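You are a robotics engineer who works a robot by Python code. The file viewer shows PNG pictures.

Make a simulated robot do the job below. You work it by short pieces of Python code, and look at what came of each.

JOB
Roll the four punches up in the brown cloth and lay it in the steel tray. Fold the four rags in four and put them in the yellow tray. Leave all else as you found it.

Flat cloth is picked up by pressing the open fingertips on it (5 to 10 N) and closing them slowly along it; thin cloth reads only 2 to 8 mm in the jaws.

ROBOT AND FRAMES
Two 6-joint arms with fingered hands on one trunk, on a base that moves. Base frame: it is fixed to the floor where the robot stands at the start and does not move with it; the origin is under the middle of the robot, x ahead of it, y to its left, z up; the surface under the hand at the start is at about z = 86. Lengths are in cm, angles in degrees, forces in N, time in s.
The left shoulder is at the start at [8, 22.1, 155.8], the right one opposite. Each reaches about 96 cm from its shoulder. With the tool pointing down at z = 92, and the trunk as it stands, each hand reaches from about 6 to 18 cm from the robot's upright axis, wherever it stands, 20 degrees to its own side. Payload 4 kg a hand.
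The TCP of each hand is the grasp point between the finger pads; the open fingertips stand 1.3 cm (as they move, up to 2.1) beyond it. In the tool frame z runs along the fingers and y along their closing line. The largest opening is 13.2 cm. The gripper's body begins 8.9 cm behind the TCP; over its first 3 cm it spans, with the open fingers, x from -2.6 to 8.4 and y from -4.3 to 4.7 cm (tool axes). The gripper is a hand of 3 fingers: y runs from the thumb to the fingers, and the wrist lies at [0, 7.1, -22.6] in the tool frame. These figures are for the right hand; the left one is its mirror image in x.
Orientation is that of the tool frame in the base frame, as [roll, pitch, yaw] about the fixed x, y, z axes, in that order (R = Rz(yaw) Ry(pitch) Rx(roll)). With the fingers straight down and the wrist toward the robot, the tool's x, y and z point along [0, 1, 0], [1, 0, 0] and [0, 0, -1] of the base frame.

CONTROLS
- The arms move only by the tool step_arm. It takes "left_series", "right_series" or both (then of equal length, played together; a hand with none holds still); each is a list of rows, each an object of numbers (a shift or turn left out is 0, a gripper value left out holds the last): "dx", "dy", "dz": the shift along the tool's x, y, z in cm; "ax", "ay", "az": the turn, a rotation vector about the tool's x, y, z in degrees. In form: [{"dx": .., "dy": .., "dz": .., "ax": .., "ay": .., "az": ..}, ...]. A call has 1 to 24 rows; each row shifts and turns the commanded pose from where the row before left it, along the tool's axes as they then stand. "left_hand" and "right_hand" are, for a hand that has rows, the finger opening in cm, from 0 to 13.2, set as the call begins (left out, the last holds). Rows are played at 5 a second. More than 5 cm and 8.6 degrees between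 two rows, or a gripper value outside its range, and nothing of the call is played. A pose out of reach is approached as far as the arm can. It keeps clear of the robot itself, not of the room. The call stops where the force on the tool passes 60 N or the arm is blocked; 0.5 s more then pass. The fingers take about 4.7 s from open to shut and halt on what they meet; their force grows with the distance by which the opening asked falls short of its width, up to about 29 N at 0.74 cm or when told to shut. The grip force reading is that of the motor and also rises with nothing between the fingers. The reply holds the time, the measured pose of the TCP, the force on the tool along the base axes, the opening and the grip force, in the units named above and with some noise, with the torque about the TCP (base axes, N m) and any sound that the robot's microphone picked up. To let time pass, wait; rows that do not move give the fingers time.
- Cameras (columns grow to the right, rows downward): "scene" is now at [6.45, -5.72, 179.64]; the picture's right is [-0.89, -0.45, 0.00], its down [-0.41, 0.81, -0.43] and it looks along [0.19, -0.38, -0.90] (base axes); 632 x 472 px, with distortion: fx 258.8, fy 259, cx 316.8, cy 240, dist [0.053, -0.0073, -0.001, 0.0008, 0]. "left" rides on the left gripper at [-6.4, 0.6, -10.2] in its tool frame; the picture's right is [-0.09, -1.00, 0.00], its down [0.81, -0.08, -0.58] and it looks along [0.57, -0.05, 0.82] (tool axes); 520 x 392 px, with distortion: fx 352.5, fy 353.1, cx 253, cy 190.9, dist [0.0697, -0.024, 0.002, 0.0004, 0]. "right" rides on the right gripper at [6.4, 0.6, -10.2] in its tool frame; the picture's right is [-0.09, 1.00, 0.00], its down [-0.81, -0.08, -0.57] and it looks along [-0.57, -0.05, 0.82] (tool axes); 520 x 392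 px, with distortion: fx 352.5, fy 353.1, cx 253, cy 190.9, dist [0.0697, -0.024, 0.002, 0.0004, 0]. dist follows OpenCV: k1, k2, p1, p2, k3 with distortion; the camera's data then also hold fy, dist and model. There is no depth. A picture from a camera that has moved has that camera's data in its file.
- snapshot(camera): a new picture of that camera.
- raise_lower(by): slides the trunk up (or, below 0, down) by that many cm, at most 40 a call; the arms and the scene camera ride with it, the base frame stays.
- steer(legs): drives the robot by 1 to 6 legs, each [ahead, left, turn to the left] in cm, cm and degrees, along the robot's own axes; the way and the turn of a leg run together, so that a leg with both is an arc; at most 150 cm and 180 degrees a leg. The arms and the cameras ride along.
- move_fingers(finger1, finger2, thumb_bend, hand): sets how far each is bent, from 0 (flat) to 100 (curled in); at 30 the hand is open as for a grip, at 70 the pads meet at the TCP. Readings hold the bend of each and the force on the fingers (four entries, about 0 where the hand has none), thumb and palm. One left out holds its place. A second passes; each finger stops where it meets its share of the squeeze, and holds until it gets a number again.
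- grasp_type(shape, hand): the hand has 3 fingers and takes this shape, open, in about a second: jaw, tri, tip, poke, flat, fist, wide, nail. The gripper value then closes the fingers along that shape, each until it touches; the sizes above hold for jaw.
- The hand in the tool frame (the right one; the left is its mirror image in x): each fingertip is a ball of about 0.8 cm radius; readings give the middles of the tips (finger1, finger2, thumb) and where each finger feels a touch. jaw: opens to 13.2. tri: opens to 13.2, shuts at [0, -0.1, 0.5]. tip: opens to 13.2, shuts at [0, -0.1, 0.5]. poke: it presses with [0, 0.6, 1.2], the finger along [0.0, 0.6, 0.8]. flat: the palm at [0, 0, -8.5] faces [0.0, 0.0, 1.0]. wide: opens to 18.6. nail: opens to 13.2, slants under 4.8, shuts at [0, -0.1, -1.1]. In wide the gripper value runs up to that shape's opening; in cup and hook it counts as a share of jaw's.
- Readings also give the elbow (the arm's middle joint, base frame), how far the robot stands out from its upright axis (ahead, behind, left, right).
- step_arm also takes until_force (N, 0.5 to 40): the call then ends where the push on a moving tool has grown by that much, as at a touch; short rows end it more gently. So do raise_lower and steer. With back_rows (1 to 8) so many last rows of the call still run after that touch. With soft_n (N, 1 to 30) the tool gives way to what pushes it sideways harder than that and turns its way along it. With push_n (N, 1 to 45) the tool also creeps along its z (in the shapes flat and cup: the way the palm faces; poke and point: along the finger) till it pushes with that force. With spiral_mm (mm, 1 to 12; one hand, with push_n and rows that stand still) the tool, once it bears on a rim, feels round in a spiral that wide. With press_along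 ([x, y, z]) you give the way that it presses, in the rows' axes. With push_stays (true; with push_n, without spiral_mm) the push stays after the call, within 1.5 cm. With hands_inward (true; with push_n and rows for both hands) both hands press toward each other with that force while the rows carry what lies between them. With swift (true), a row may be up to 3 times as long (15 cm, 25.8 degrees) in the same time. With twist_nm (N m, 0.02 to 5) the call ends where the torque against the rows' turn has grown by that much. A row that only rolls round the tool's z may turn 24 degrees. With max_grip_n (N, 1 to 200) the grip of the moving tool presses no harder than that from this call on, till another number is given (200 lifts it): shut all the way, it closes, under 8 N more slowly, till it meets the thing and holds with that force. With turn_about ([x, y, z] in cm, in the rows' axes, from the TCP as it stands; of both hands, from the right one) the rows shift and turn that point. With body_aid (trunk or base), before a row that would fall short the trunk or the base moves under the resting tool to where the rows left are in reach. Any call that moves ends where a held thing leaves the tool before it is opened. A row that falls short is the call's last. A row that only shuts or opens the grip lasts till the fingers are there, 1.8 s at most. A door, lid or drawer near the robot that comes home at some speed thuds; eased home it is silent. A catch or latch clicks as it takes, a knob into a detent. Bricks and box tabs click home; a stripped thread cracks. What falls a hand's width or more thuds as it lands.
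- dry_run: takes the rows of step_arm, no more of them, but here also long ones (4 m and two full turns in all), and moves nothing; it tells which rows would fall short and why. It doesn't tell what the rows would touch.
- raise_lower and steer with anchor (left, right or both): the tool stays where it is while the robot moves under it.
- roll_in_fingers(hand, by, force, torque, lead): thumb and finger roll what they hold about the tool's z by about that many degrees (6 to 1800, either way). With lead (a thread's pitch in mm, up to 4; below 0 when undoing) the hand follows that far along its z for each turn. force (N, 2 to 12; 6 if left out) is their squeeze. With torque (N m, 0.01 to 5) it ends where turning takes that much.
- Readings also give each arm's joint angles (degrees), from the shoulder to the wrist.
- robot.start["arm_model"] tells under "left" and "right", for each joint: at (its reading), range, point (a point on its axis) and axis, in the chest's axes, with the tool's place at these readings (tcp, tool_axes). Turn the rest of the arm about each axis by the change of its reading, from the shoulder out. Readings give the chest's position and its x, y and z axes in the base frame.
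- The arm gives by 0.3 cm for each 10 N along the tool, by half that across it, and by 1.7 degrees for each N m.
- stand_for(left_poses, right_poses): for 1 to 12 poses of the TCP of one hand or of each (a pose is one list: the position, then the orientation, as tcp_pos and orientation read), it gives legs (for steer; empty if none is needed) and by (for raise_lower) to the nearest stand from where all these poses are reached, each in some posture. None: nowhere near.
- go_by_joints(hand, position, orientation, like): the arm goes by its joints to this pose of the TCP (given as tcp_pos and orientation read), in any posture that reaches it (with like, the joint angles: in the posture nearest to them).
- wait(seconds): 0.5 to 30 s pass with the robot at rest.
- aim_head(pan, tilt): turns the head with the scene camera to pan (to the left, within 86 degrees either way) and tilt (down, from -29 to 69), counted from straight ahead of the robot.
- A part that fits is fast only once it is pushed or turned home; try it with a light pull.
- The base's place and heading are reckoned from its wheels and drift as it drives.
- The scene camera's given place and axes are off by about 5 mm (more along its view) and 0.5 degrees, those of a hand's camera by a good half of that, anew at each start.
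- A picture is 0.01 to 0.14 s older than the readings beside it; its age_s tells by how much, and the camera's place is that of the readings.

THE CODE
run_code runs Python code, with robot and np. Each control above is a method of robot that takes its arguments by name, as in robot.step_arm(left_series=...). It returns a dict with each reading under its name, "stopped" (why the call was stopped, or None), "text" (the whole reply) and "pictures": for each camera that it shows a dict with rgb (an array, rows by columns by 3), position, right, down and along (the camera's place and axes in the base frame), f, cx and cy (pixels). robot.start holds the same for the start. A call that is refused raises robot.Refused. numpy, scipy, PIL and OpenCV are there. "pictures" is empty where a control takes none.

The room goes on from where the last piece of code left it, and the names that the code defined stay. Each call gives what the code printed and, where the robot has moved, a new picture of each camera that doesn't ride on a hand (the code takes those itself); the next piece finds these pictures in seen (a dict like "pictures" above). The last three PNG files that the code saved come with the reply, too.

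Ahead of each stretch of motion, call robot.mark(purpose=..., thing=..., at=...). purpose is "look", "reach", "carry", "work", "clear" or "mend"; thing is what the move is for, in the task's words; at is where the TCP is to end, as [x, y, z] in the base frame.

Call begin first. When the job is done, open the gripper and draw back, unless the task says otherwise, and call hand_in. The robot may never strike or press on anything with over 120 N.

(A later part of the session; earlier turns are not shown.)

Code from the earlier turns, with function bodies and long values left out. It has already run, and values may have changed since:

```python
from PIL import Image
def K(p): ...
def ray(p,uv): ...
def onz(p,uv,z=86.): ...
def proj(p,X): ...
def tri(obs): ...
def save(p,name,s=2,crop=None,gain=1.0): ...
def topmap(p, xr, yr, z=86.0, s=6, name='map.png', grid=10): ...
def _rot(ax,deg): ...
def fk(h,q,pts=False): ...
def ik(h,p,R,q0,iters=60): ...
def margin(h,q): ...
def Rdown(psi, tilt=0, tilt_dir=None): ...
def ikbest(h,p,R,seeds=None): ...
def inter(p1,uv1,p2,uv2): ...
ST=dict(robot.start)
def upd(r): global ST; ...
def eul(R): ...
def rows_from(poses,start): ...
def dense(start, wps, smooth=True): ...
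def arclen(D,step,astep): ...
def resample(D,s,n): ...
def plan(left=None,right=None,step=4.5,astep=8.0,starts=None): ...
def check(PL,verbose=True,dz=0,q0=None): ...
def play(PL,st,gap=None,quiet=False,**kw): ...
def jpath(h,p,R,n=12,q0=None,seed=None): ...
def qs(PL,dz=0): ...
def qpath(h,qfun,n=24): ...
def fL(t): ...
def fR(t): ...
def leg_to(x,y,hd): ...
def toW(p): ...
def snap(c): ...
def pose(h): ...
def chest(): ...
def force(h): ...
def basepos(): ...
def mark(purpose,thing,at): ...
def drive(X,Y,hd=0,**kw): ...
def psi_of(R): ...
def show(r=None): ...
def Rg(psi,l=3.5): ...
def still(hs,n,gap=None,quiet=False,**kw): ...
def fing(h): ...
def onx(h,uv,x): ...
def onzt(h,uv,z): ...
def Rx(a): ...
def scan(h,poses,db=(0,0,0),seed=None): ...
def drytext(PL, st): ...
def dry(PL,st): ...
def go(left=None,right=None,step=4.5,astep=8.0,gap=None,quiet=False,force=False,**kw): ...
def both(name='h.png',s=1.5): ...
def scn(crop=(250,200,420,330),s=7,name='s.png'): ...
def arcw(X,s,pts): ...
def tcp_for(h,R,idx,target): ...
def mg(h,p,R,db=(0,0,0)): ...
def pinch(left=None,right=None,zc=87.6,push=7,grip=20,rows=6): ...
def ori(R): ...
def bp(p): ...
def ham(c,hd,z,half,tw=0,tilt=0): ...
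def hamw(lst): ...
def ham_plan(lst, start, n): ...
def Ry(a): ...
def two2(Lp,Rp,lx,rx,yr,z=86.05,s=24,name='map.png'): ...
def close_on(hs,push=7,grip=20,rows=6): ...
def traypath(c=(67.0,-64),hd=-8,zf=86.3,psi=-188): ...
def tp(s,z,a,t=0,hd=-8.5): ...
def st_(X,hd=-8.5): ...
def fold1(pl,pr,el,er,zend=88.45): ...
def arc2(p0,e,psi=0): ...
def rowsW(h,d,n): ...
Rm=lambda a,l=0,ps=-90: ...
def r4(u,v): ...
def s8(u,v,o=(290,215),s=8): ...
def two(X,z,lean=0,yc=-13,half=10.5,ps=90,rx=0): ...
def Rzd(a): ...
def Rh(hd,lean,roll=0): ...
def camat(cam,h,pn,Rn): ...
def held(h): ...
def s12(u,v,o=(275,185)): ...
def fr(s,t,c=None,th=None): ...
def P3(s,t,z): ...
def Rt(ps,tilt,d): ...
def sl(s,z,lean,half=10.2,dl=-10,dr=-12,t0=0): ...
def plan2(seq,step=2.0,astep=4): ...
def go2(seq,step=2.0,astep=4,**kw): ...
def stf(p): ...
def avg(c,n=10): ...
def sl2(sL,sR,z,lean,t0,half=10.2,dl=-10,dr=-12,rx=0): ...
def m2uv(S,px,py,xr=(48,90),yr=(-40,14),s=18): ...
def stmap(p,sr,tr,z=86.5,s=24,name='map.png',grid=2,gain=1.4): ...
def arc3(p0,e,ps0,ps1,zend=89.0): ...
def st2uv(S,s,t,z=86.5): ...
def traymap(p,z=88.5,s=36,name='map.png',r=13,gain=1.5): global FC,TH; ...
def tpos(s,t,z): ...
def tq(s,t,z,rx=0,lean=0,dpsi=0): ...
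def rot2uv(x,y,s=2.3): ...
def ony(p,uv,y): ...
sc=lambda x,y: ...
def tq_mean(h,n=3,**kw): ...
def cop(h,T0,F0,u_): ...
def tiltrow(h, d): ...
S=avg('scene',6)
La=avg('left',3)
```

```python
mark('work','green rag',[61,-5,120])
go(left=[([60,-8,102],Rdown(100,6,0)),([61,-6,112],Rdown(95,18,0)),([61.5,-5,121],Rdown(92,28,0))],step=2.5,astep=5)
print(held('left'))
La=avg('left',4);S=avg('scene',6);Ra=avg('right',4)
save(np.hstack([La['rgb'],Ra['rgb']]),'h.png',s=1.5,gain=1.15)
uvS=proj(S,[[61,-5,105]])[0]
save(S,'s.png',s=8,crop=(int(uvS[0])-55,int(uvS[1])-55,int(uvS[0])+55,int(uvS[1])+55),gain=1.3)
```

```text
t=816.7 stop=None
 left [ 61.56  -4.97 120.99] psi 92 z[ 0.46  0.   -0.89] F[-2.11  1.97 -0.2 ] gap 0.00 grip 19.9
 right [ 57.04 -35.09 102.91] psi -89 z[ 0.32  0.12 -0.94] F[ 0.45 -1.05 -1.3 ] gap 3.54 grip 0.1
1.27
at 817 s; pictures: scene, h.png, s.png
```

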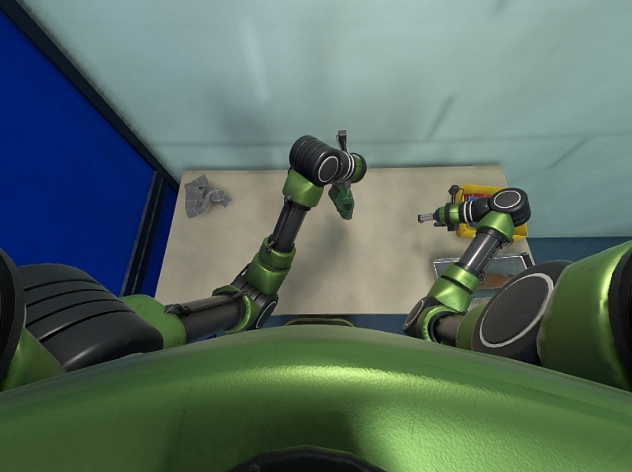

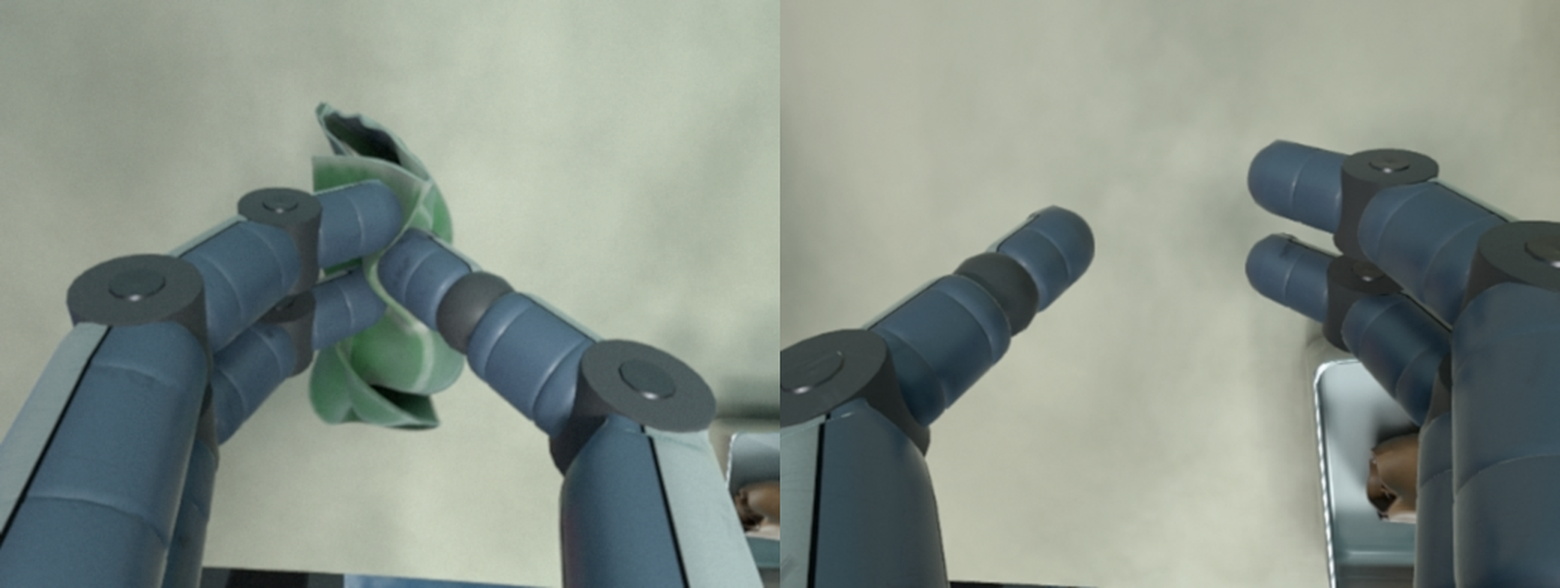

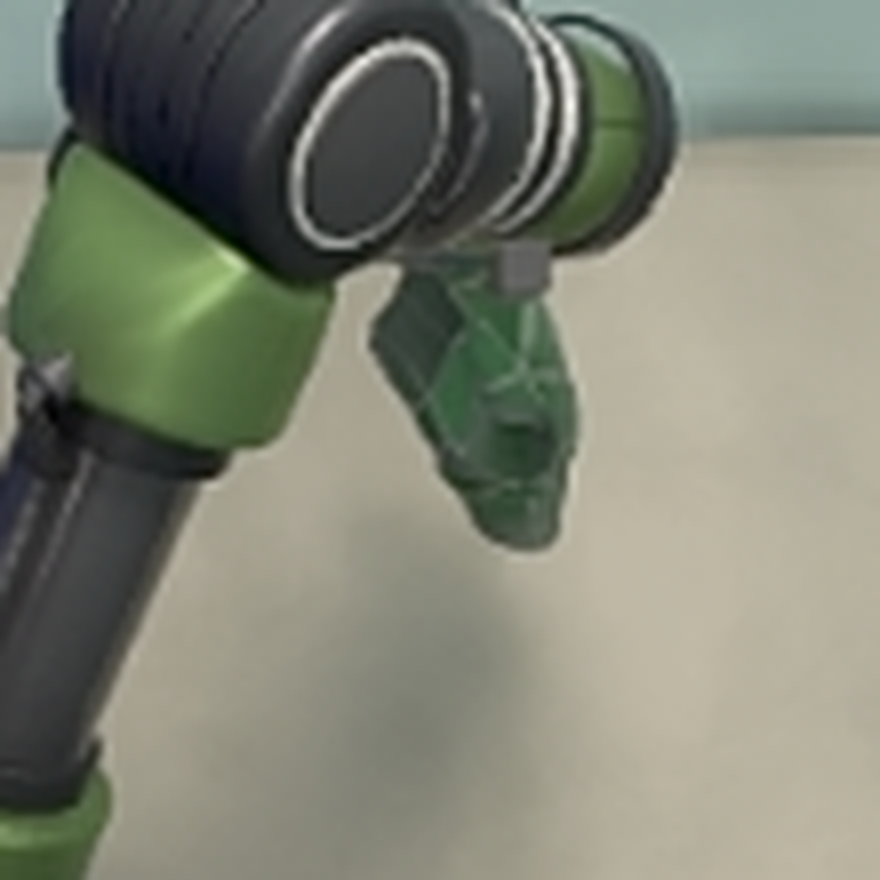

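```python
x0,y0=int(uvS[0])-55,int(uvS[1])-55
def onx(p,uv,x):
    d=ray(p,uv)[0];o=np.array(p['position']);return o+d*(x-o[0])/d[0]
print(S['position'])
for q in [(525,550),(372,340),(578,420),(440,470)]:
    uv=(x0+q[0]/8,y0+q[1]/8);print(q,[np.round(onx(S,uv,x),1) for x in (56,58,61,64)])
S=avg('scene',20);La=avg('left',12)
save(S,'s.png',s=14,crop=(x0+35,y0+22,x0+85,y0+78),gain=1.6)
save(La,'l.png',s=4,crop=(170,50,350,310),gain=1.1)
```

```text
[ 19.17   1.75 179.42]
(525, 550) [array([ 56. ,  -8.1, 105.1]), array([ 58. ,  -8.6, 101. ]), array([61. , -9.4, 95. ]), array([ 64. , -10.2,  88.9])]
(372, 340) [array([ 56. ,  -1.3, 120.6]), array([ 58. ,  -1.5, 117.4]), array([ 61. ,  -1.7, 112.6]), array([ 64. ,  -2. , 107.8])]
(578, 420) [array([ 56. ,  -8.8, 115.3]), array([ 58. ,  -9.4, 111.8]), array([ 61. , -10.2, 106.6]), array([ 64. , -11.1, 101.4])]
(440, 470) [array([ 56. ,  -4.2, 111.7]), array([ 58. ,  -4.5, 108. ]), array([ 61. ,  -5. , 102.5]), array([64. , -5.5, 97. ])]
at 817 s; pictures: s.png, l.png
```

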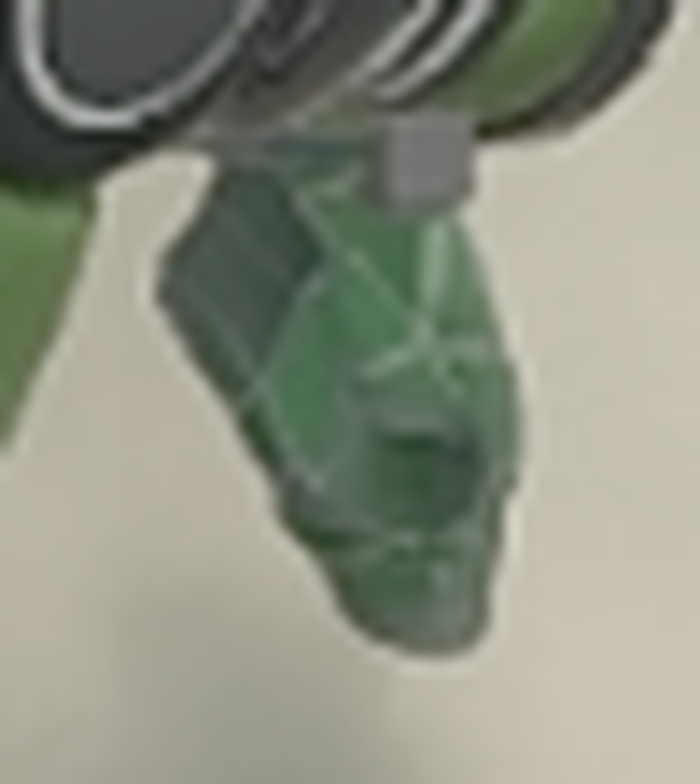

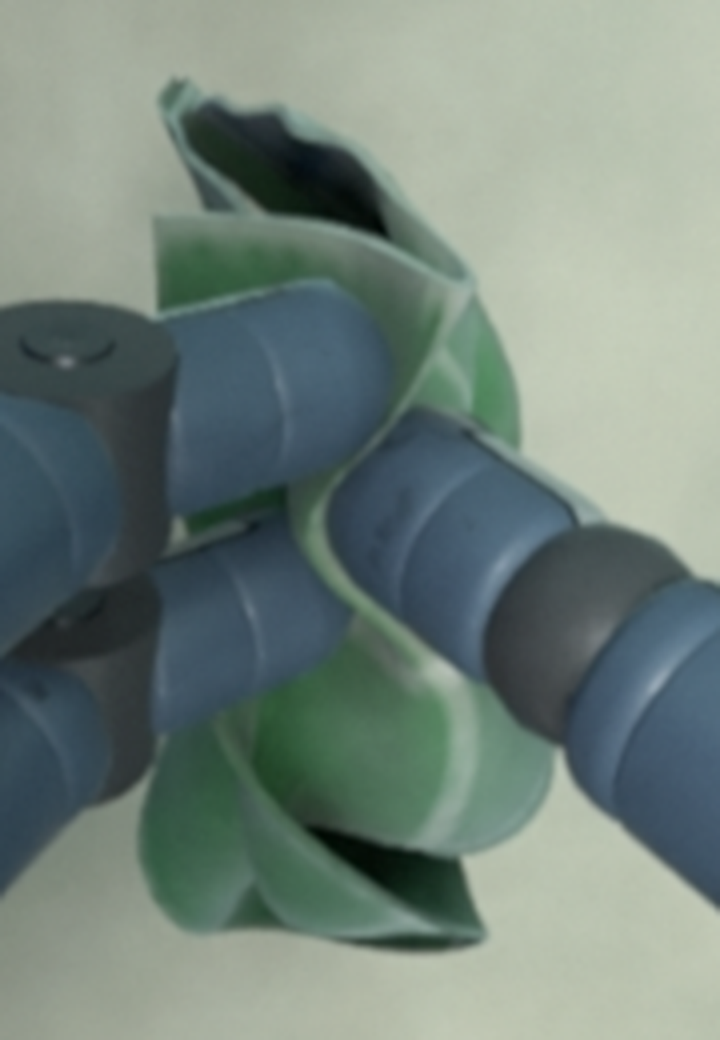

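```python
mark('look','green rag',[54,-30,107])
Rs=Rx(68)@Ry(36)@Rdown(-90)
print(drytext(*plan(None,[([54,-30,107],Rs)],3,8)))
go(right=[([54,-30,107],Rs)],step=3,astep=8,gap={'right':8})
Ra=avg('right',8)
Image.fromarray(np.rot90(Ra['rgb'],-1)).resize((int(392*2.3),int(520*2.3)),Image.LANCZOS).save('r.png')
```

```text
right hand would fall short: row 4 (row 4: joint 5 at its end (1 is at the shoulder); short by 0.5 cm and 4.0 degrees; the last pose is in reach with the trunk moved by -5.0 cm; with body_aid the robot looks for a place from which the rows are in reach)
right hand would fall short: row 4 (row 4: joint 5 at its end (1 is at the shoulder); short by 0.5 cm and 4.0 degrees; the last pose is in reach with the trunk moved by -5.0 cm; with body_aid the robot looks for a place from which the rows are in reach)
right rows 8 min margin 0 err 0.66 maxjump 8 end q [  52.    1.    0.   76.  108. -115.   72.]
Traceback (most recent call last):
  File "code281", line 4, in <module>
    go(right=[([54,-30,107],Rs)],step=3,astep=8,gap={'right':8})
    ~~^^^^^^^^^^^^^^^^^^^^^^^^^^^^^^^^^^^^^^^^^^^^^^^^^^^^^^^^^^
  File "code42", line 13, in go
    print(t);check(PL);raise RuntimeError('path not reachable')
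                       ^^^^^^^^^^^^^^^^^^^^^^^^^^^^^^^^^^^^^^^^
RuntimeError: path not reachable
at 817 s; pictures: scene
```

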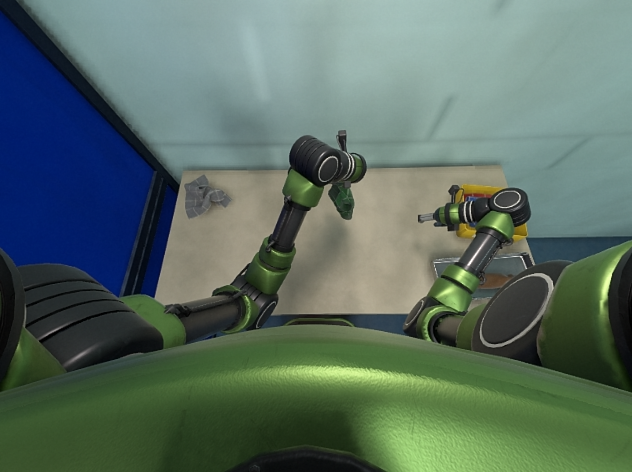

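```python
for p,rx,ry in [([56,-25,106],65,42),([58,-26,105],66,44),([56,-22,105],68,42),([57,-28,105],62,42)]:
    Rs=Rx(rx)@Ry(ry)@Rdown(-90)
    PL,st=plan(None,[(p,Rs)],3,8)
    cam=np.array(p)+Rs@[6.4,0.6,-10.2];al=Rs@[-0.57,-0.05,0.82]
    print(p,rx,ry,np.round(cam),np.round(al,2),drytext(PL,st)[:150]);check(PL)
```

```text
[56, -25, 106] 65 42 [ 54. -36. 110.] [ 0.13  0.92 -0.37] every row is in reach
right rows 8 min margin 2 err 0.00 maxjump 7 end q [  45.   -5.    0.   82.  107. -105.   64.]
[58, -26, 105] 66 44 [ 56. -37. 109.] [ 0.16  0.92 -0.36] every row is in reach
right rows 9 min margin 2 err 0.00 maxjump 7 end q [  44.   -2.    0.   76.  108. -104.   60.]
[56, -22, 105] 68 42 [ 54. -33. 109.] [ 0.13  0.94 -0.32] every row is in reach
right rows 9 min margin 2 err 0.00 maxjump 7 end q [  41.   -7.    0.   80.  110. -103.   61.]
[57, -28, 105] 62 42 [ 55. -39. 110.] [ 0.13  0.9  -0.42] every row is in reach
right rows 8 min margin 2 err 0.00 maxjump 7 end q [  47.   -1.    0.   77.  104. -108.   62.]
at 817 s; pictures: scene
```

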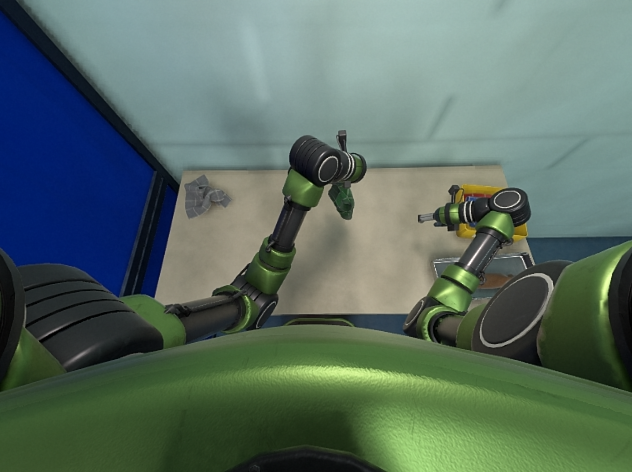

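```python
mark('look','green rag',[58,-26,106])
Rs=Rx(68)@Ry(44)@Rdown(-90)
go(right=[([58,-26,106],Rs)],step=3,astep=8,gap={'right':9})
Ra=avg('right',8)
Image.fromarray(np.rot90(Ra['rgb'],-1)).resize((int(392*2.3),int(520*2.3)),Image.LANCZOS).save('r.png')
```

```text
t=819.3 stop=None
 left [ 61.58  -4.97 121.01] psi 92 z[ 0.46  0.   -0.89] F[-2.37  2.12  0.3 ] gap 0.00 grip 19.9
 right [ 58.01 -25.97 106.02] psi -90 z[ 0.7   0.67 -0.27] F[ 1.43 -0.11 -2.1 ] gap 8.96 grip 0.2
at 819 s; pictures: scene, r.png
```

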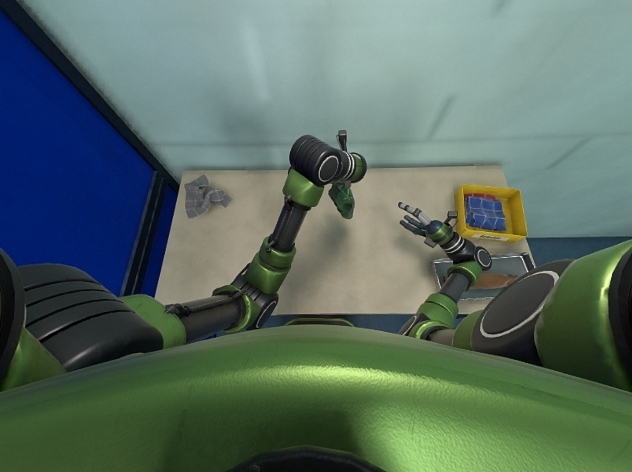

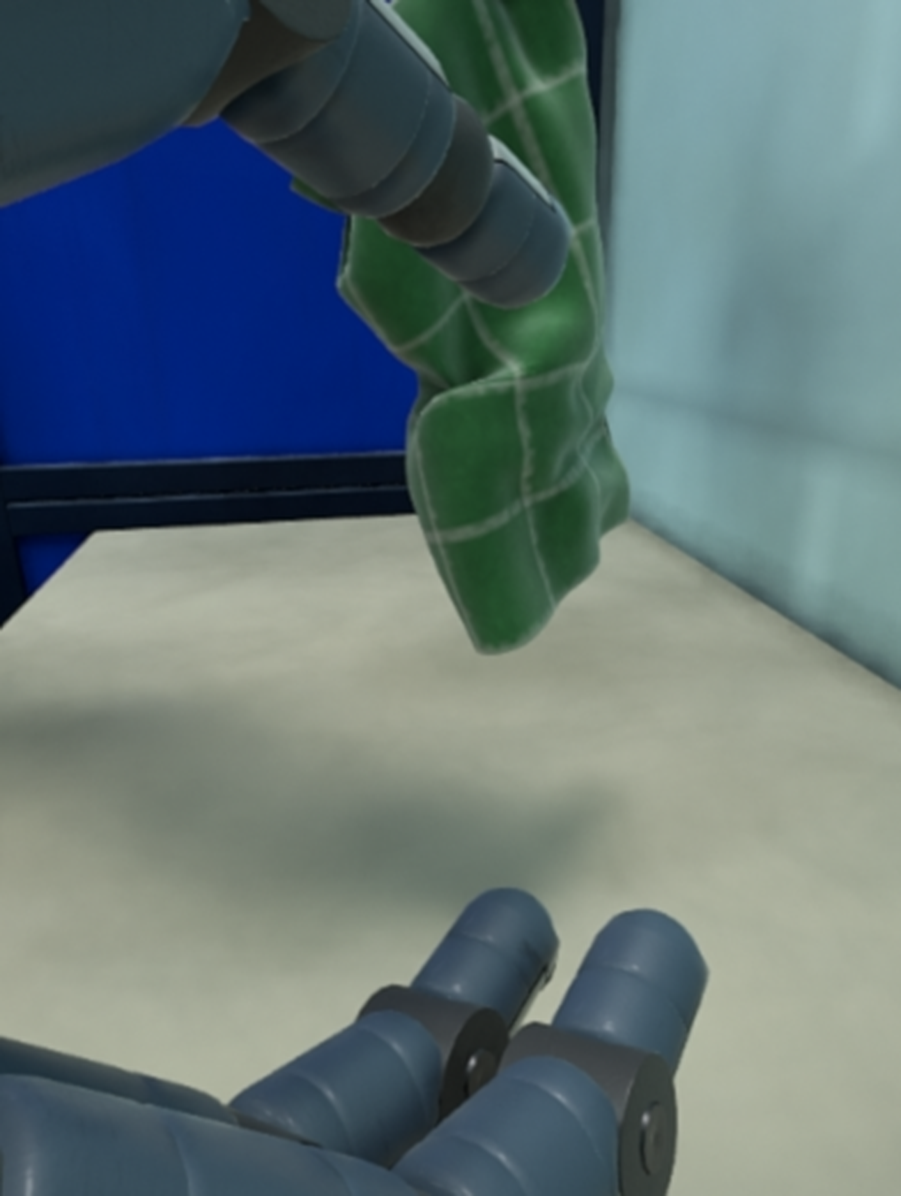

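```python
def r2uv(x,y,s=2.3): return (y/s,391-x/s)
for q in [(490,652),(630,515),(598,562),(340,285),(420,385),(292,185),(518,370)]:
    print(q,[np.round(ony(Ra,r2uv(*q),y),1) for y in (-9,-5)])
go(right=[([58,-26,108],Rx(74)@Ry(44)@Rdown(-90))],step=1,astep=2,gap={'right':13.2})
Ra=avg('right',8)
Image.fromarray(np.rot90(Ra['rgb'],-1)).crop((80,0,330,380)).resize((750,1140),Image.LANCZOS).save('r.png')
```

```text
(490, 652) [array([61.4, -9. , 97.3]), array([62.2, -5. , 95.5])]
(630, 515) [array([ 66.7,  -9. , 102.4]), array([ 68.3,  -5. , 101.4])]
(598, 562) [array([ 65.6,  -9. , 100.6]), array([67. , -5. , 99.3])]
(340, 285) [array([ 56.5,  -9. , 110.6]), array([ 56.7,  -5. , 110.7])]
(420, 385) [array([ 59. ,  -9. , 107.4]), array([ 59.5,  -5. , 107. ])]
(292, 185) [array([ 55.3,  -9. , 113.4]), array([ 55.2,  -5. , 113.9])]
(518, 370) [array([ 62.4,  -9. , 107.8]), array([ 63.4,  -5. , 107.5])]
t=820.5 stop=None
 left [ 61.59  -4.98 121.01] psi 92 z[ 0.46  0.   -0.89] F[-2.    2.37  0.1 ] gap 0.00 grip 19.6
 right [ 57.97 -26.03 107.98] psi -89 z[ 0.69  0.69 -0.2 ] F[ 1.3   0.08 -2.5 ] gap 13.17 grip 0.0
at 821 s; pictures: scene, r.png
```

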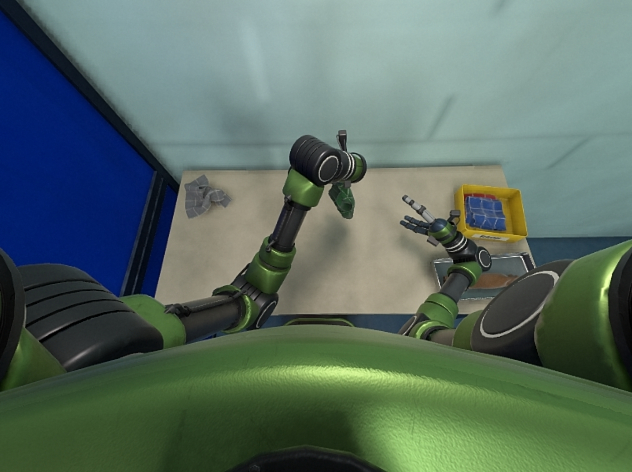

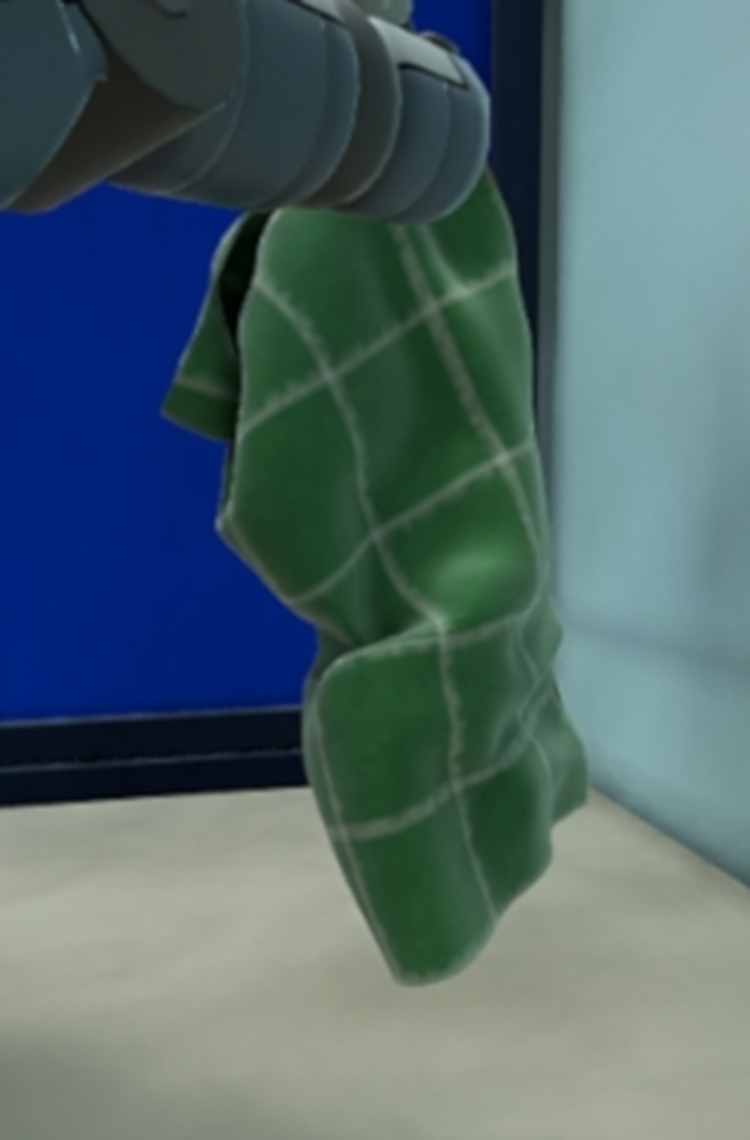

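```python
mark('work','green rag',[56.5,15,90.5])
go(left=[([60,-8,113],Rdown(94,19,0)),([59,-6.5,109.5],Rdown(95,15,0)),([58.3,-1,106.5],Rdown(96,11,0)),([57.5,6.5,100.5],Rdown(98,5,0)),([57,12,94.5],Rdown(100,0,0)),([56.5,15,90.5],Rdown(100))],step=1.6,astep=4)
print(held('left'))
La=avg('left',4);S=avg('scene',10);Ra=avg('right',6)
topmap(S,(40,75),(-25,25),s=20,name='map.png',grid=5)
Image.fromarray(np.rot90(Ra['rgb'],-1)).resize((int(392*2.3),int(520*2.3)),Image.LANCZOS).save('r.png')
save(La,'l.png',s=2,gain=1.15)
```

```text
t=827.2 stop=None
 left [56.69 15.03 90.49] psi 100 z[ 0.01 -0.01 -1.  ] F[-0.8   0.21  0.3 ] gap 0.00 grip 19.8
 right [ 57.97 -25.97 108.  ] psi -89 z[ 0.69  0.7  -0.2 ] F[ 1.18  0.26 -2.1 ] gap 13.17 grip 0.0
1.27
at 827 s; pictures: scene, map.png, r.png, l.png
```

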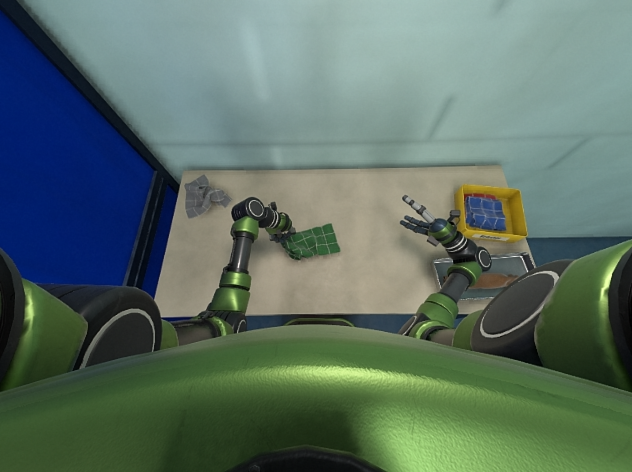

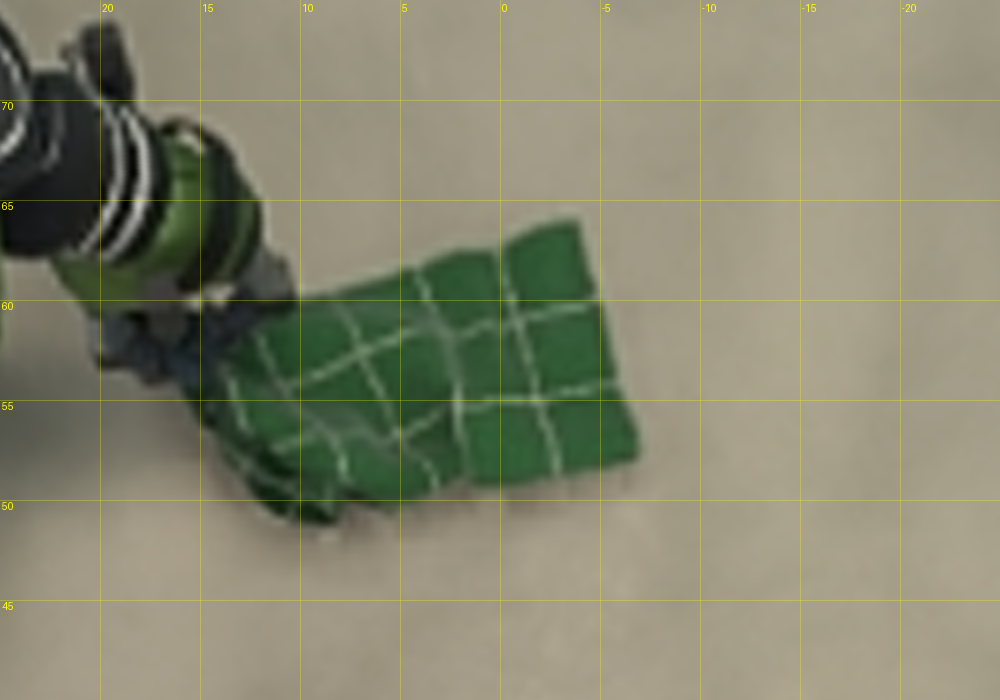

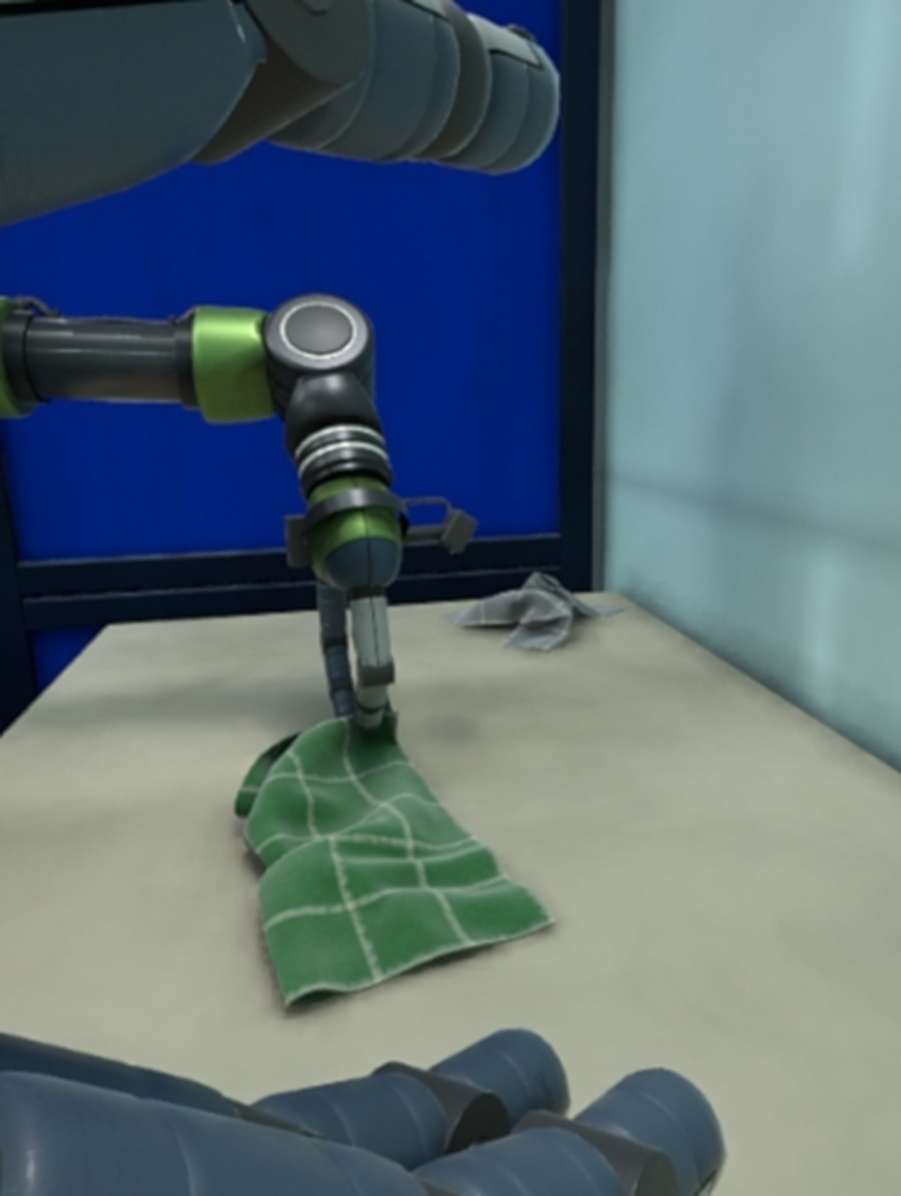

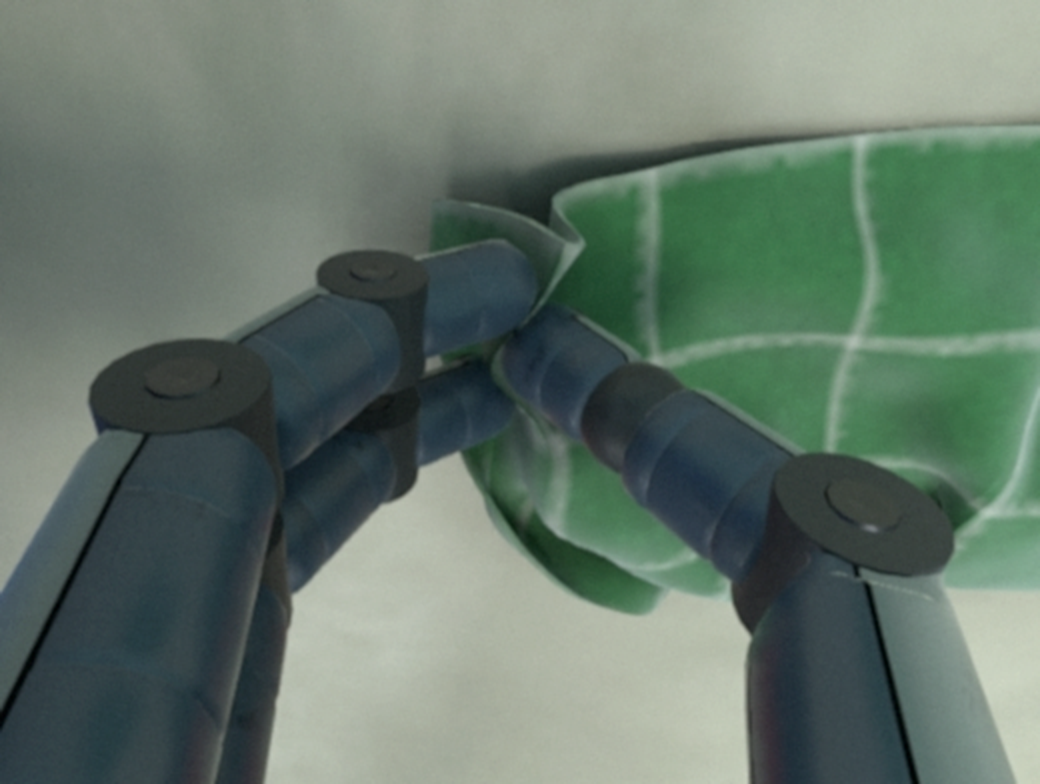

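```python
Ra=avg('right',24);La=avg('left',10)
a=np.rot90(Ra['rgb'],-1)
save(a,'r.png',s=7,crop=(90,295,250,450),gain=1.4)
topmap(Ra,(44,70),(-12,20),z=86.5,s=30,name='m2.png',grid=2)
save(La,'l.png',s=5,crop=(200,80,400,330),gain=1.4)
```

```text
at 827 s; pictures: r.png, m2.png, l.png
```

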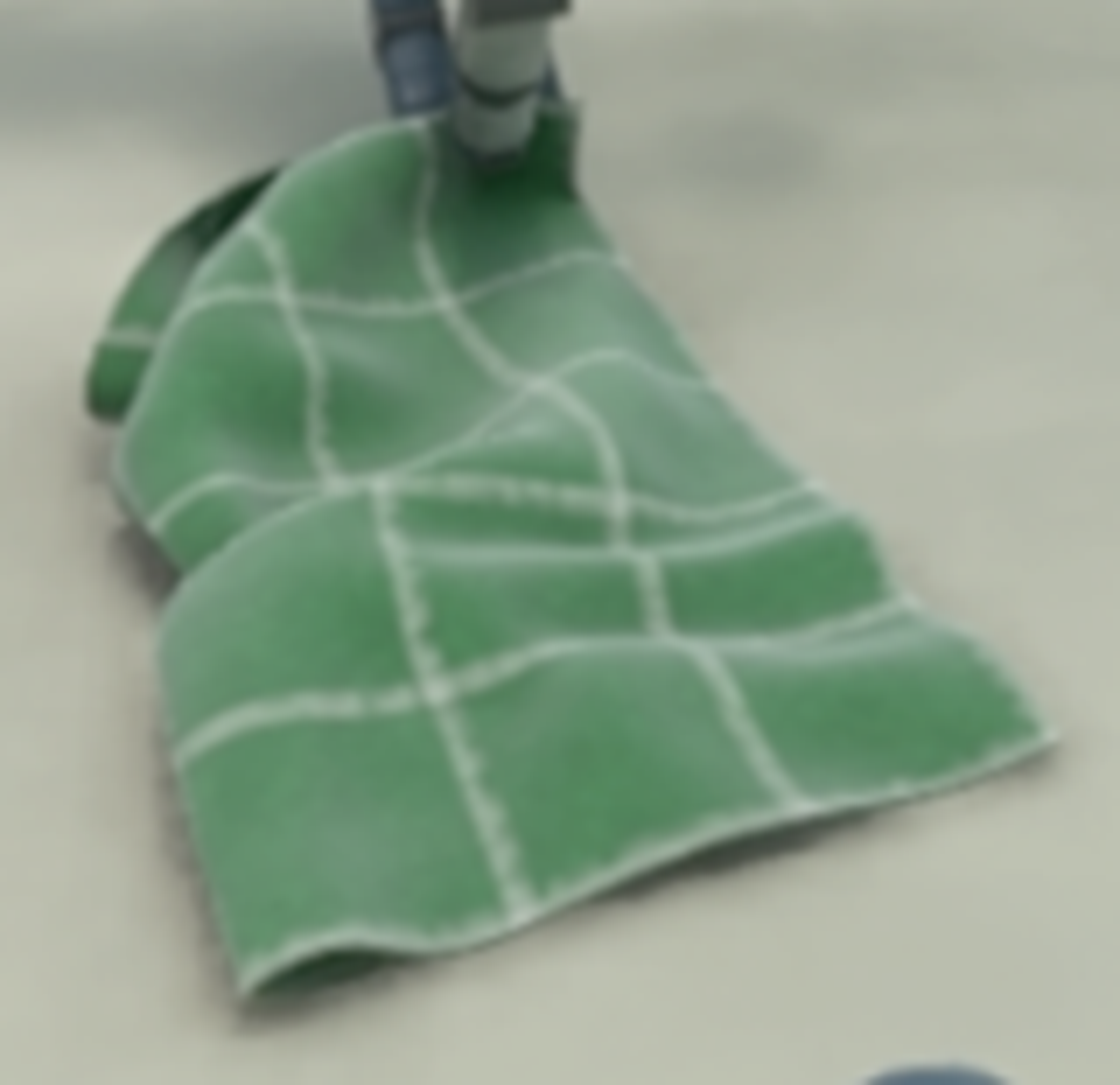

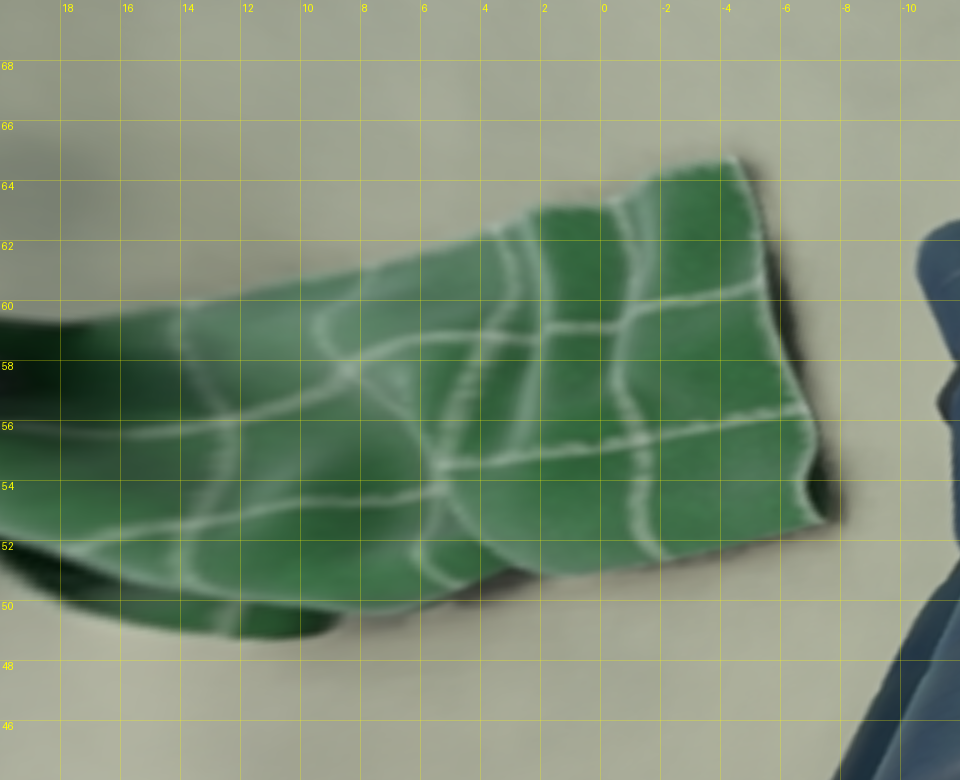

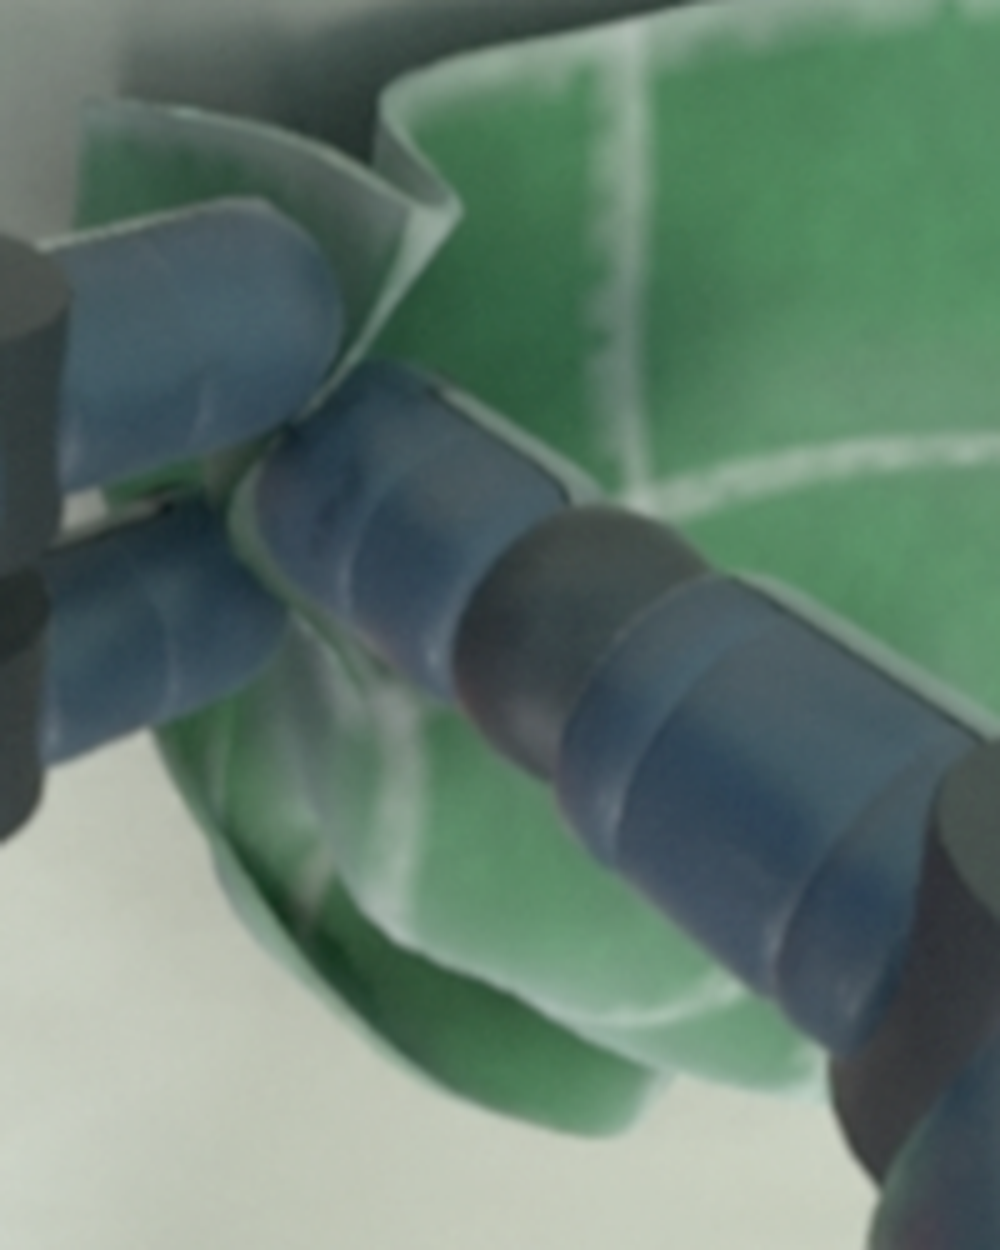

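```python
mark('reach','green rag corner',[62.2,-2.7,92.5])
go(right=[([60,-17,102],Rx(42)@Ry(26)@Rdown(-86)),([61.7,-8,96.5],Rx(14)@Ry(8)@Rdown(-79)),([62.2,-3.2,92.5],Rdown(-74))],step=2.2,astep=5,gap={'right':1.8})
Ra=avg('right',8)
save(Ra,'r.png',s=2,gain=1.15)
topmap(Ra,(52,68),(-10,10),z=86.4,s=45,name='m2.png',grid=2)
```

```text
t=832.4 stop=None
 left [56.7  15.1  90.47] psi 100 z[ 0.01 -0.01 -1.  ] F[-0.69 -0.42 -0.5 ] gap 0.00 grip 19.9
 right [62.25 -3.22 92.41] psi -74 z[-0.01 -0.01 -1.  ] F[ 0.37 -0.78 -0.3 ] gap 1.86 grip 0.1
at 832 s; pictures: scene, r.png, m2.png
```

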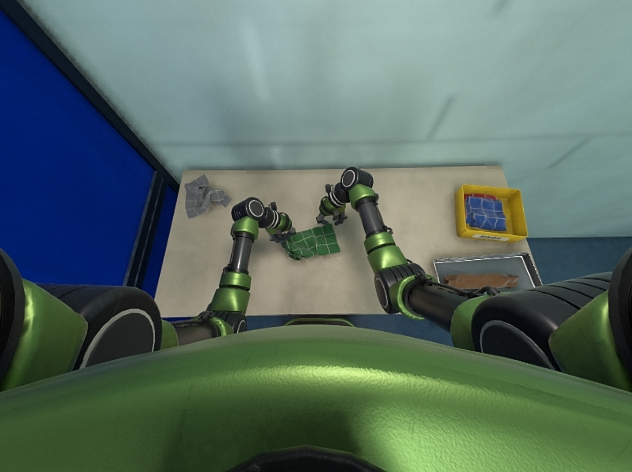

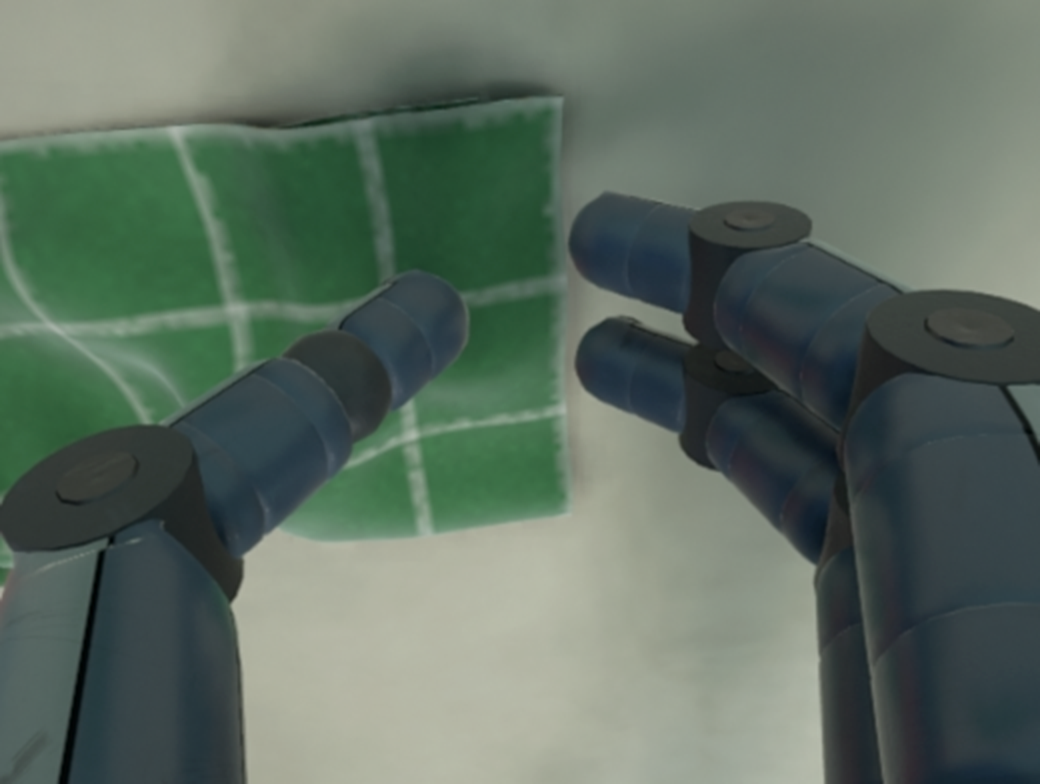

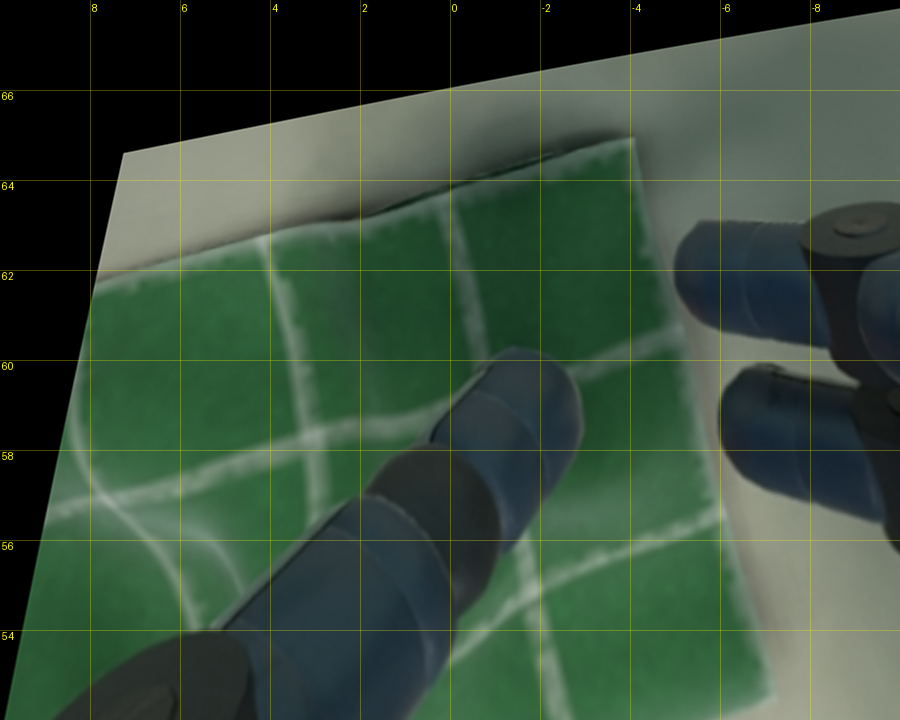

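```python
mark('work','green rag corner',[67.05,-1.05,87.9])
R_=Rdown(-76)
go(right=[([62.7,-2.2,89.2],R_)],step=1.2,astep=4,quiet=True)
go(right=[([62.7,-2.2,87.92],R_)],step=0.45,quiet=True)
print(pose('right')[0],force('right'),ST['right_finger forces'])
go(right=[([64.9,-1.7,87.92],R_),([67.05,-1.05,87.9],Rdown(-72))],step=0.6,astep=3)
fing('right')
Ra=avg('right',6);S=avg('scene',6)
save(Ra,'r.png',s=2,gain=1.15)
topmap(S,(40,75),(-25,25),s=20,name='map.png',grid=5)
```

```text
[62.69 -2.16 87.94] [ 0.23 -0.82 -0.3 ] [0.1, 0.0, 0.1, 0.0, 0.1, 0.0]
t=837.1 stop=None
 left [56.7  15.1  90.48] psi 100 z[ 0.01 -0.01 -1.  ] F[-0.5  -0.29  0.5 ] gap 0.00 grip 19.9
 right [66.99 -1.03 87.87] psi -72 z[ 0.  0. -1.] F[ 0.46 -0.83 -0.2 ] gap 1.86 grip 0.1
right forces [0.1, 0.1, 0.1, 0.0, 0.0, 0.0] tips [[1.19, 1.65, 0.48], [-1.19, 1.71, 0.57], [-0.04, -1.77, 0.37]] bend [65.0, 65.0, 64.0] touch [None, None, [-0.07, -1.04, 1.55]]
at 837 s; pictures: scene, r.png, map.png
```

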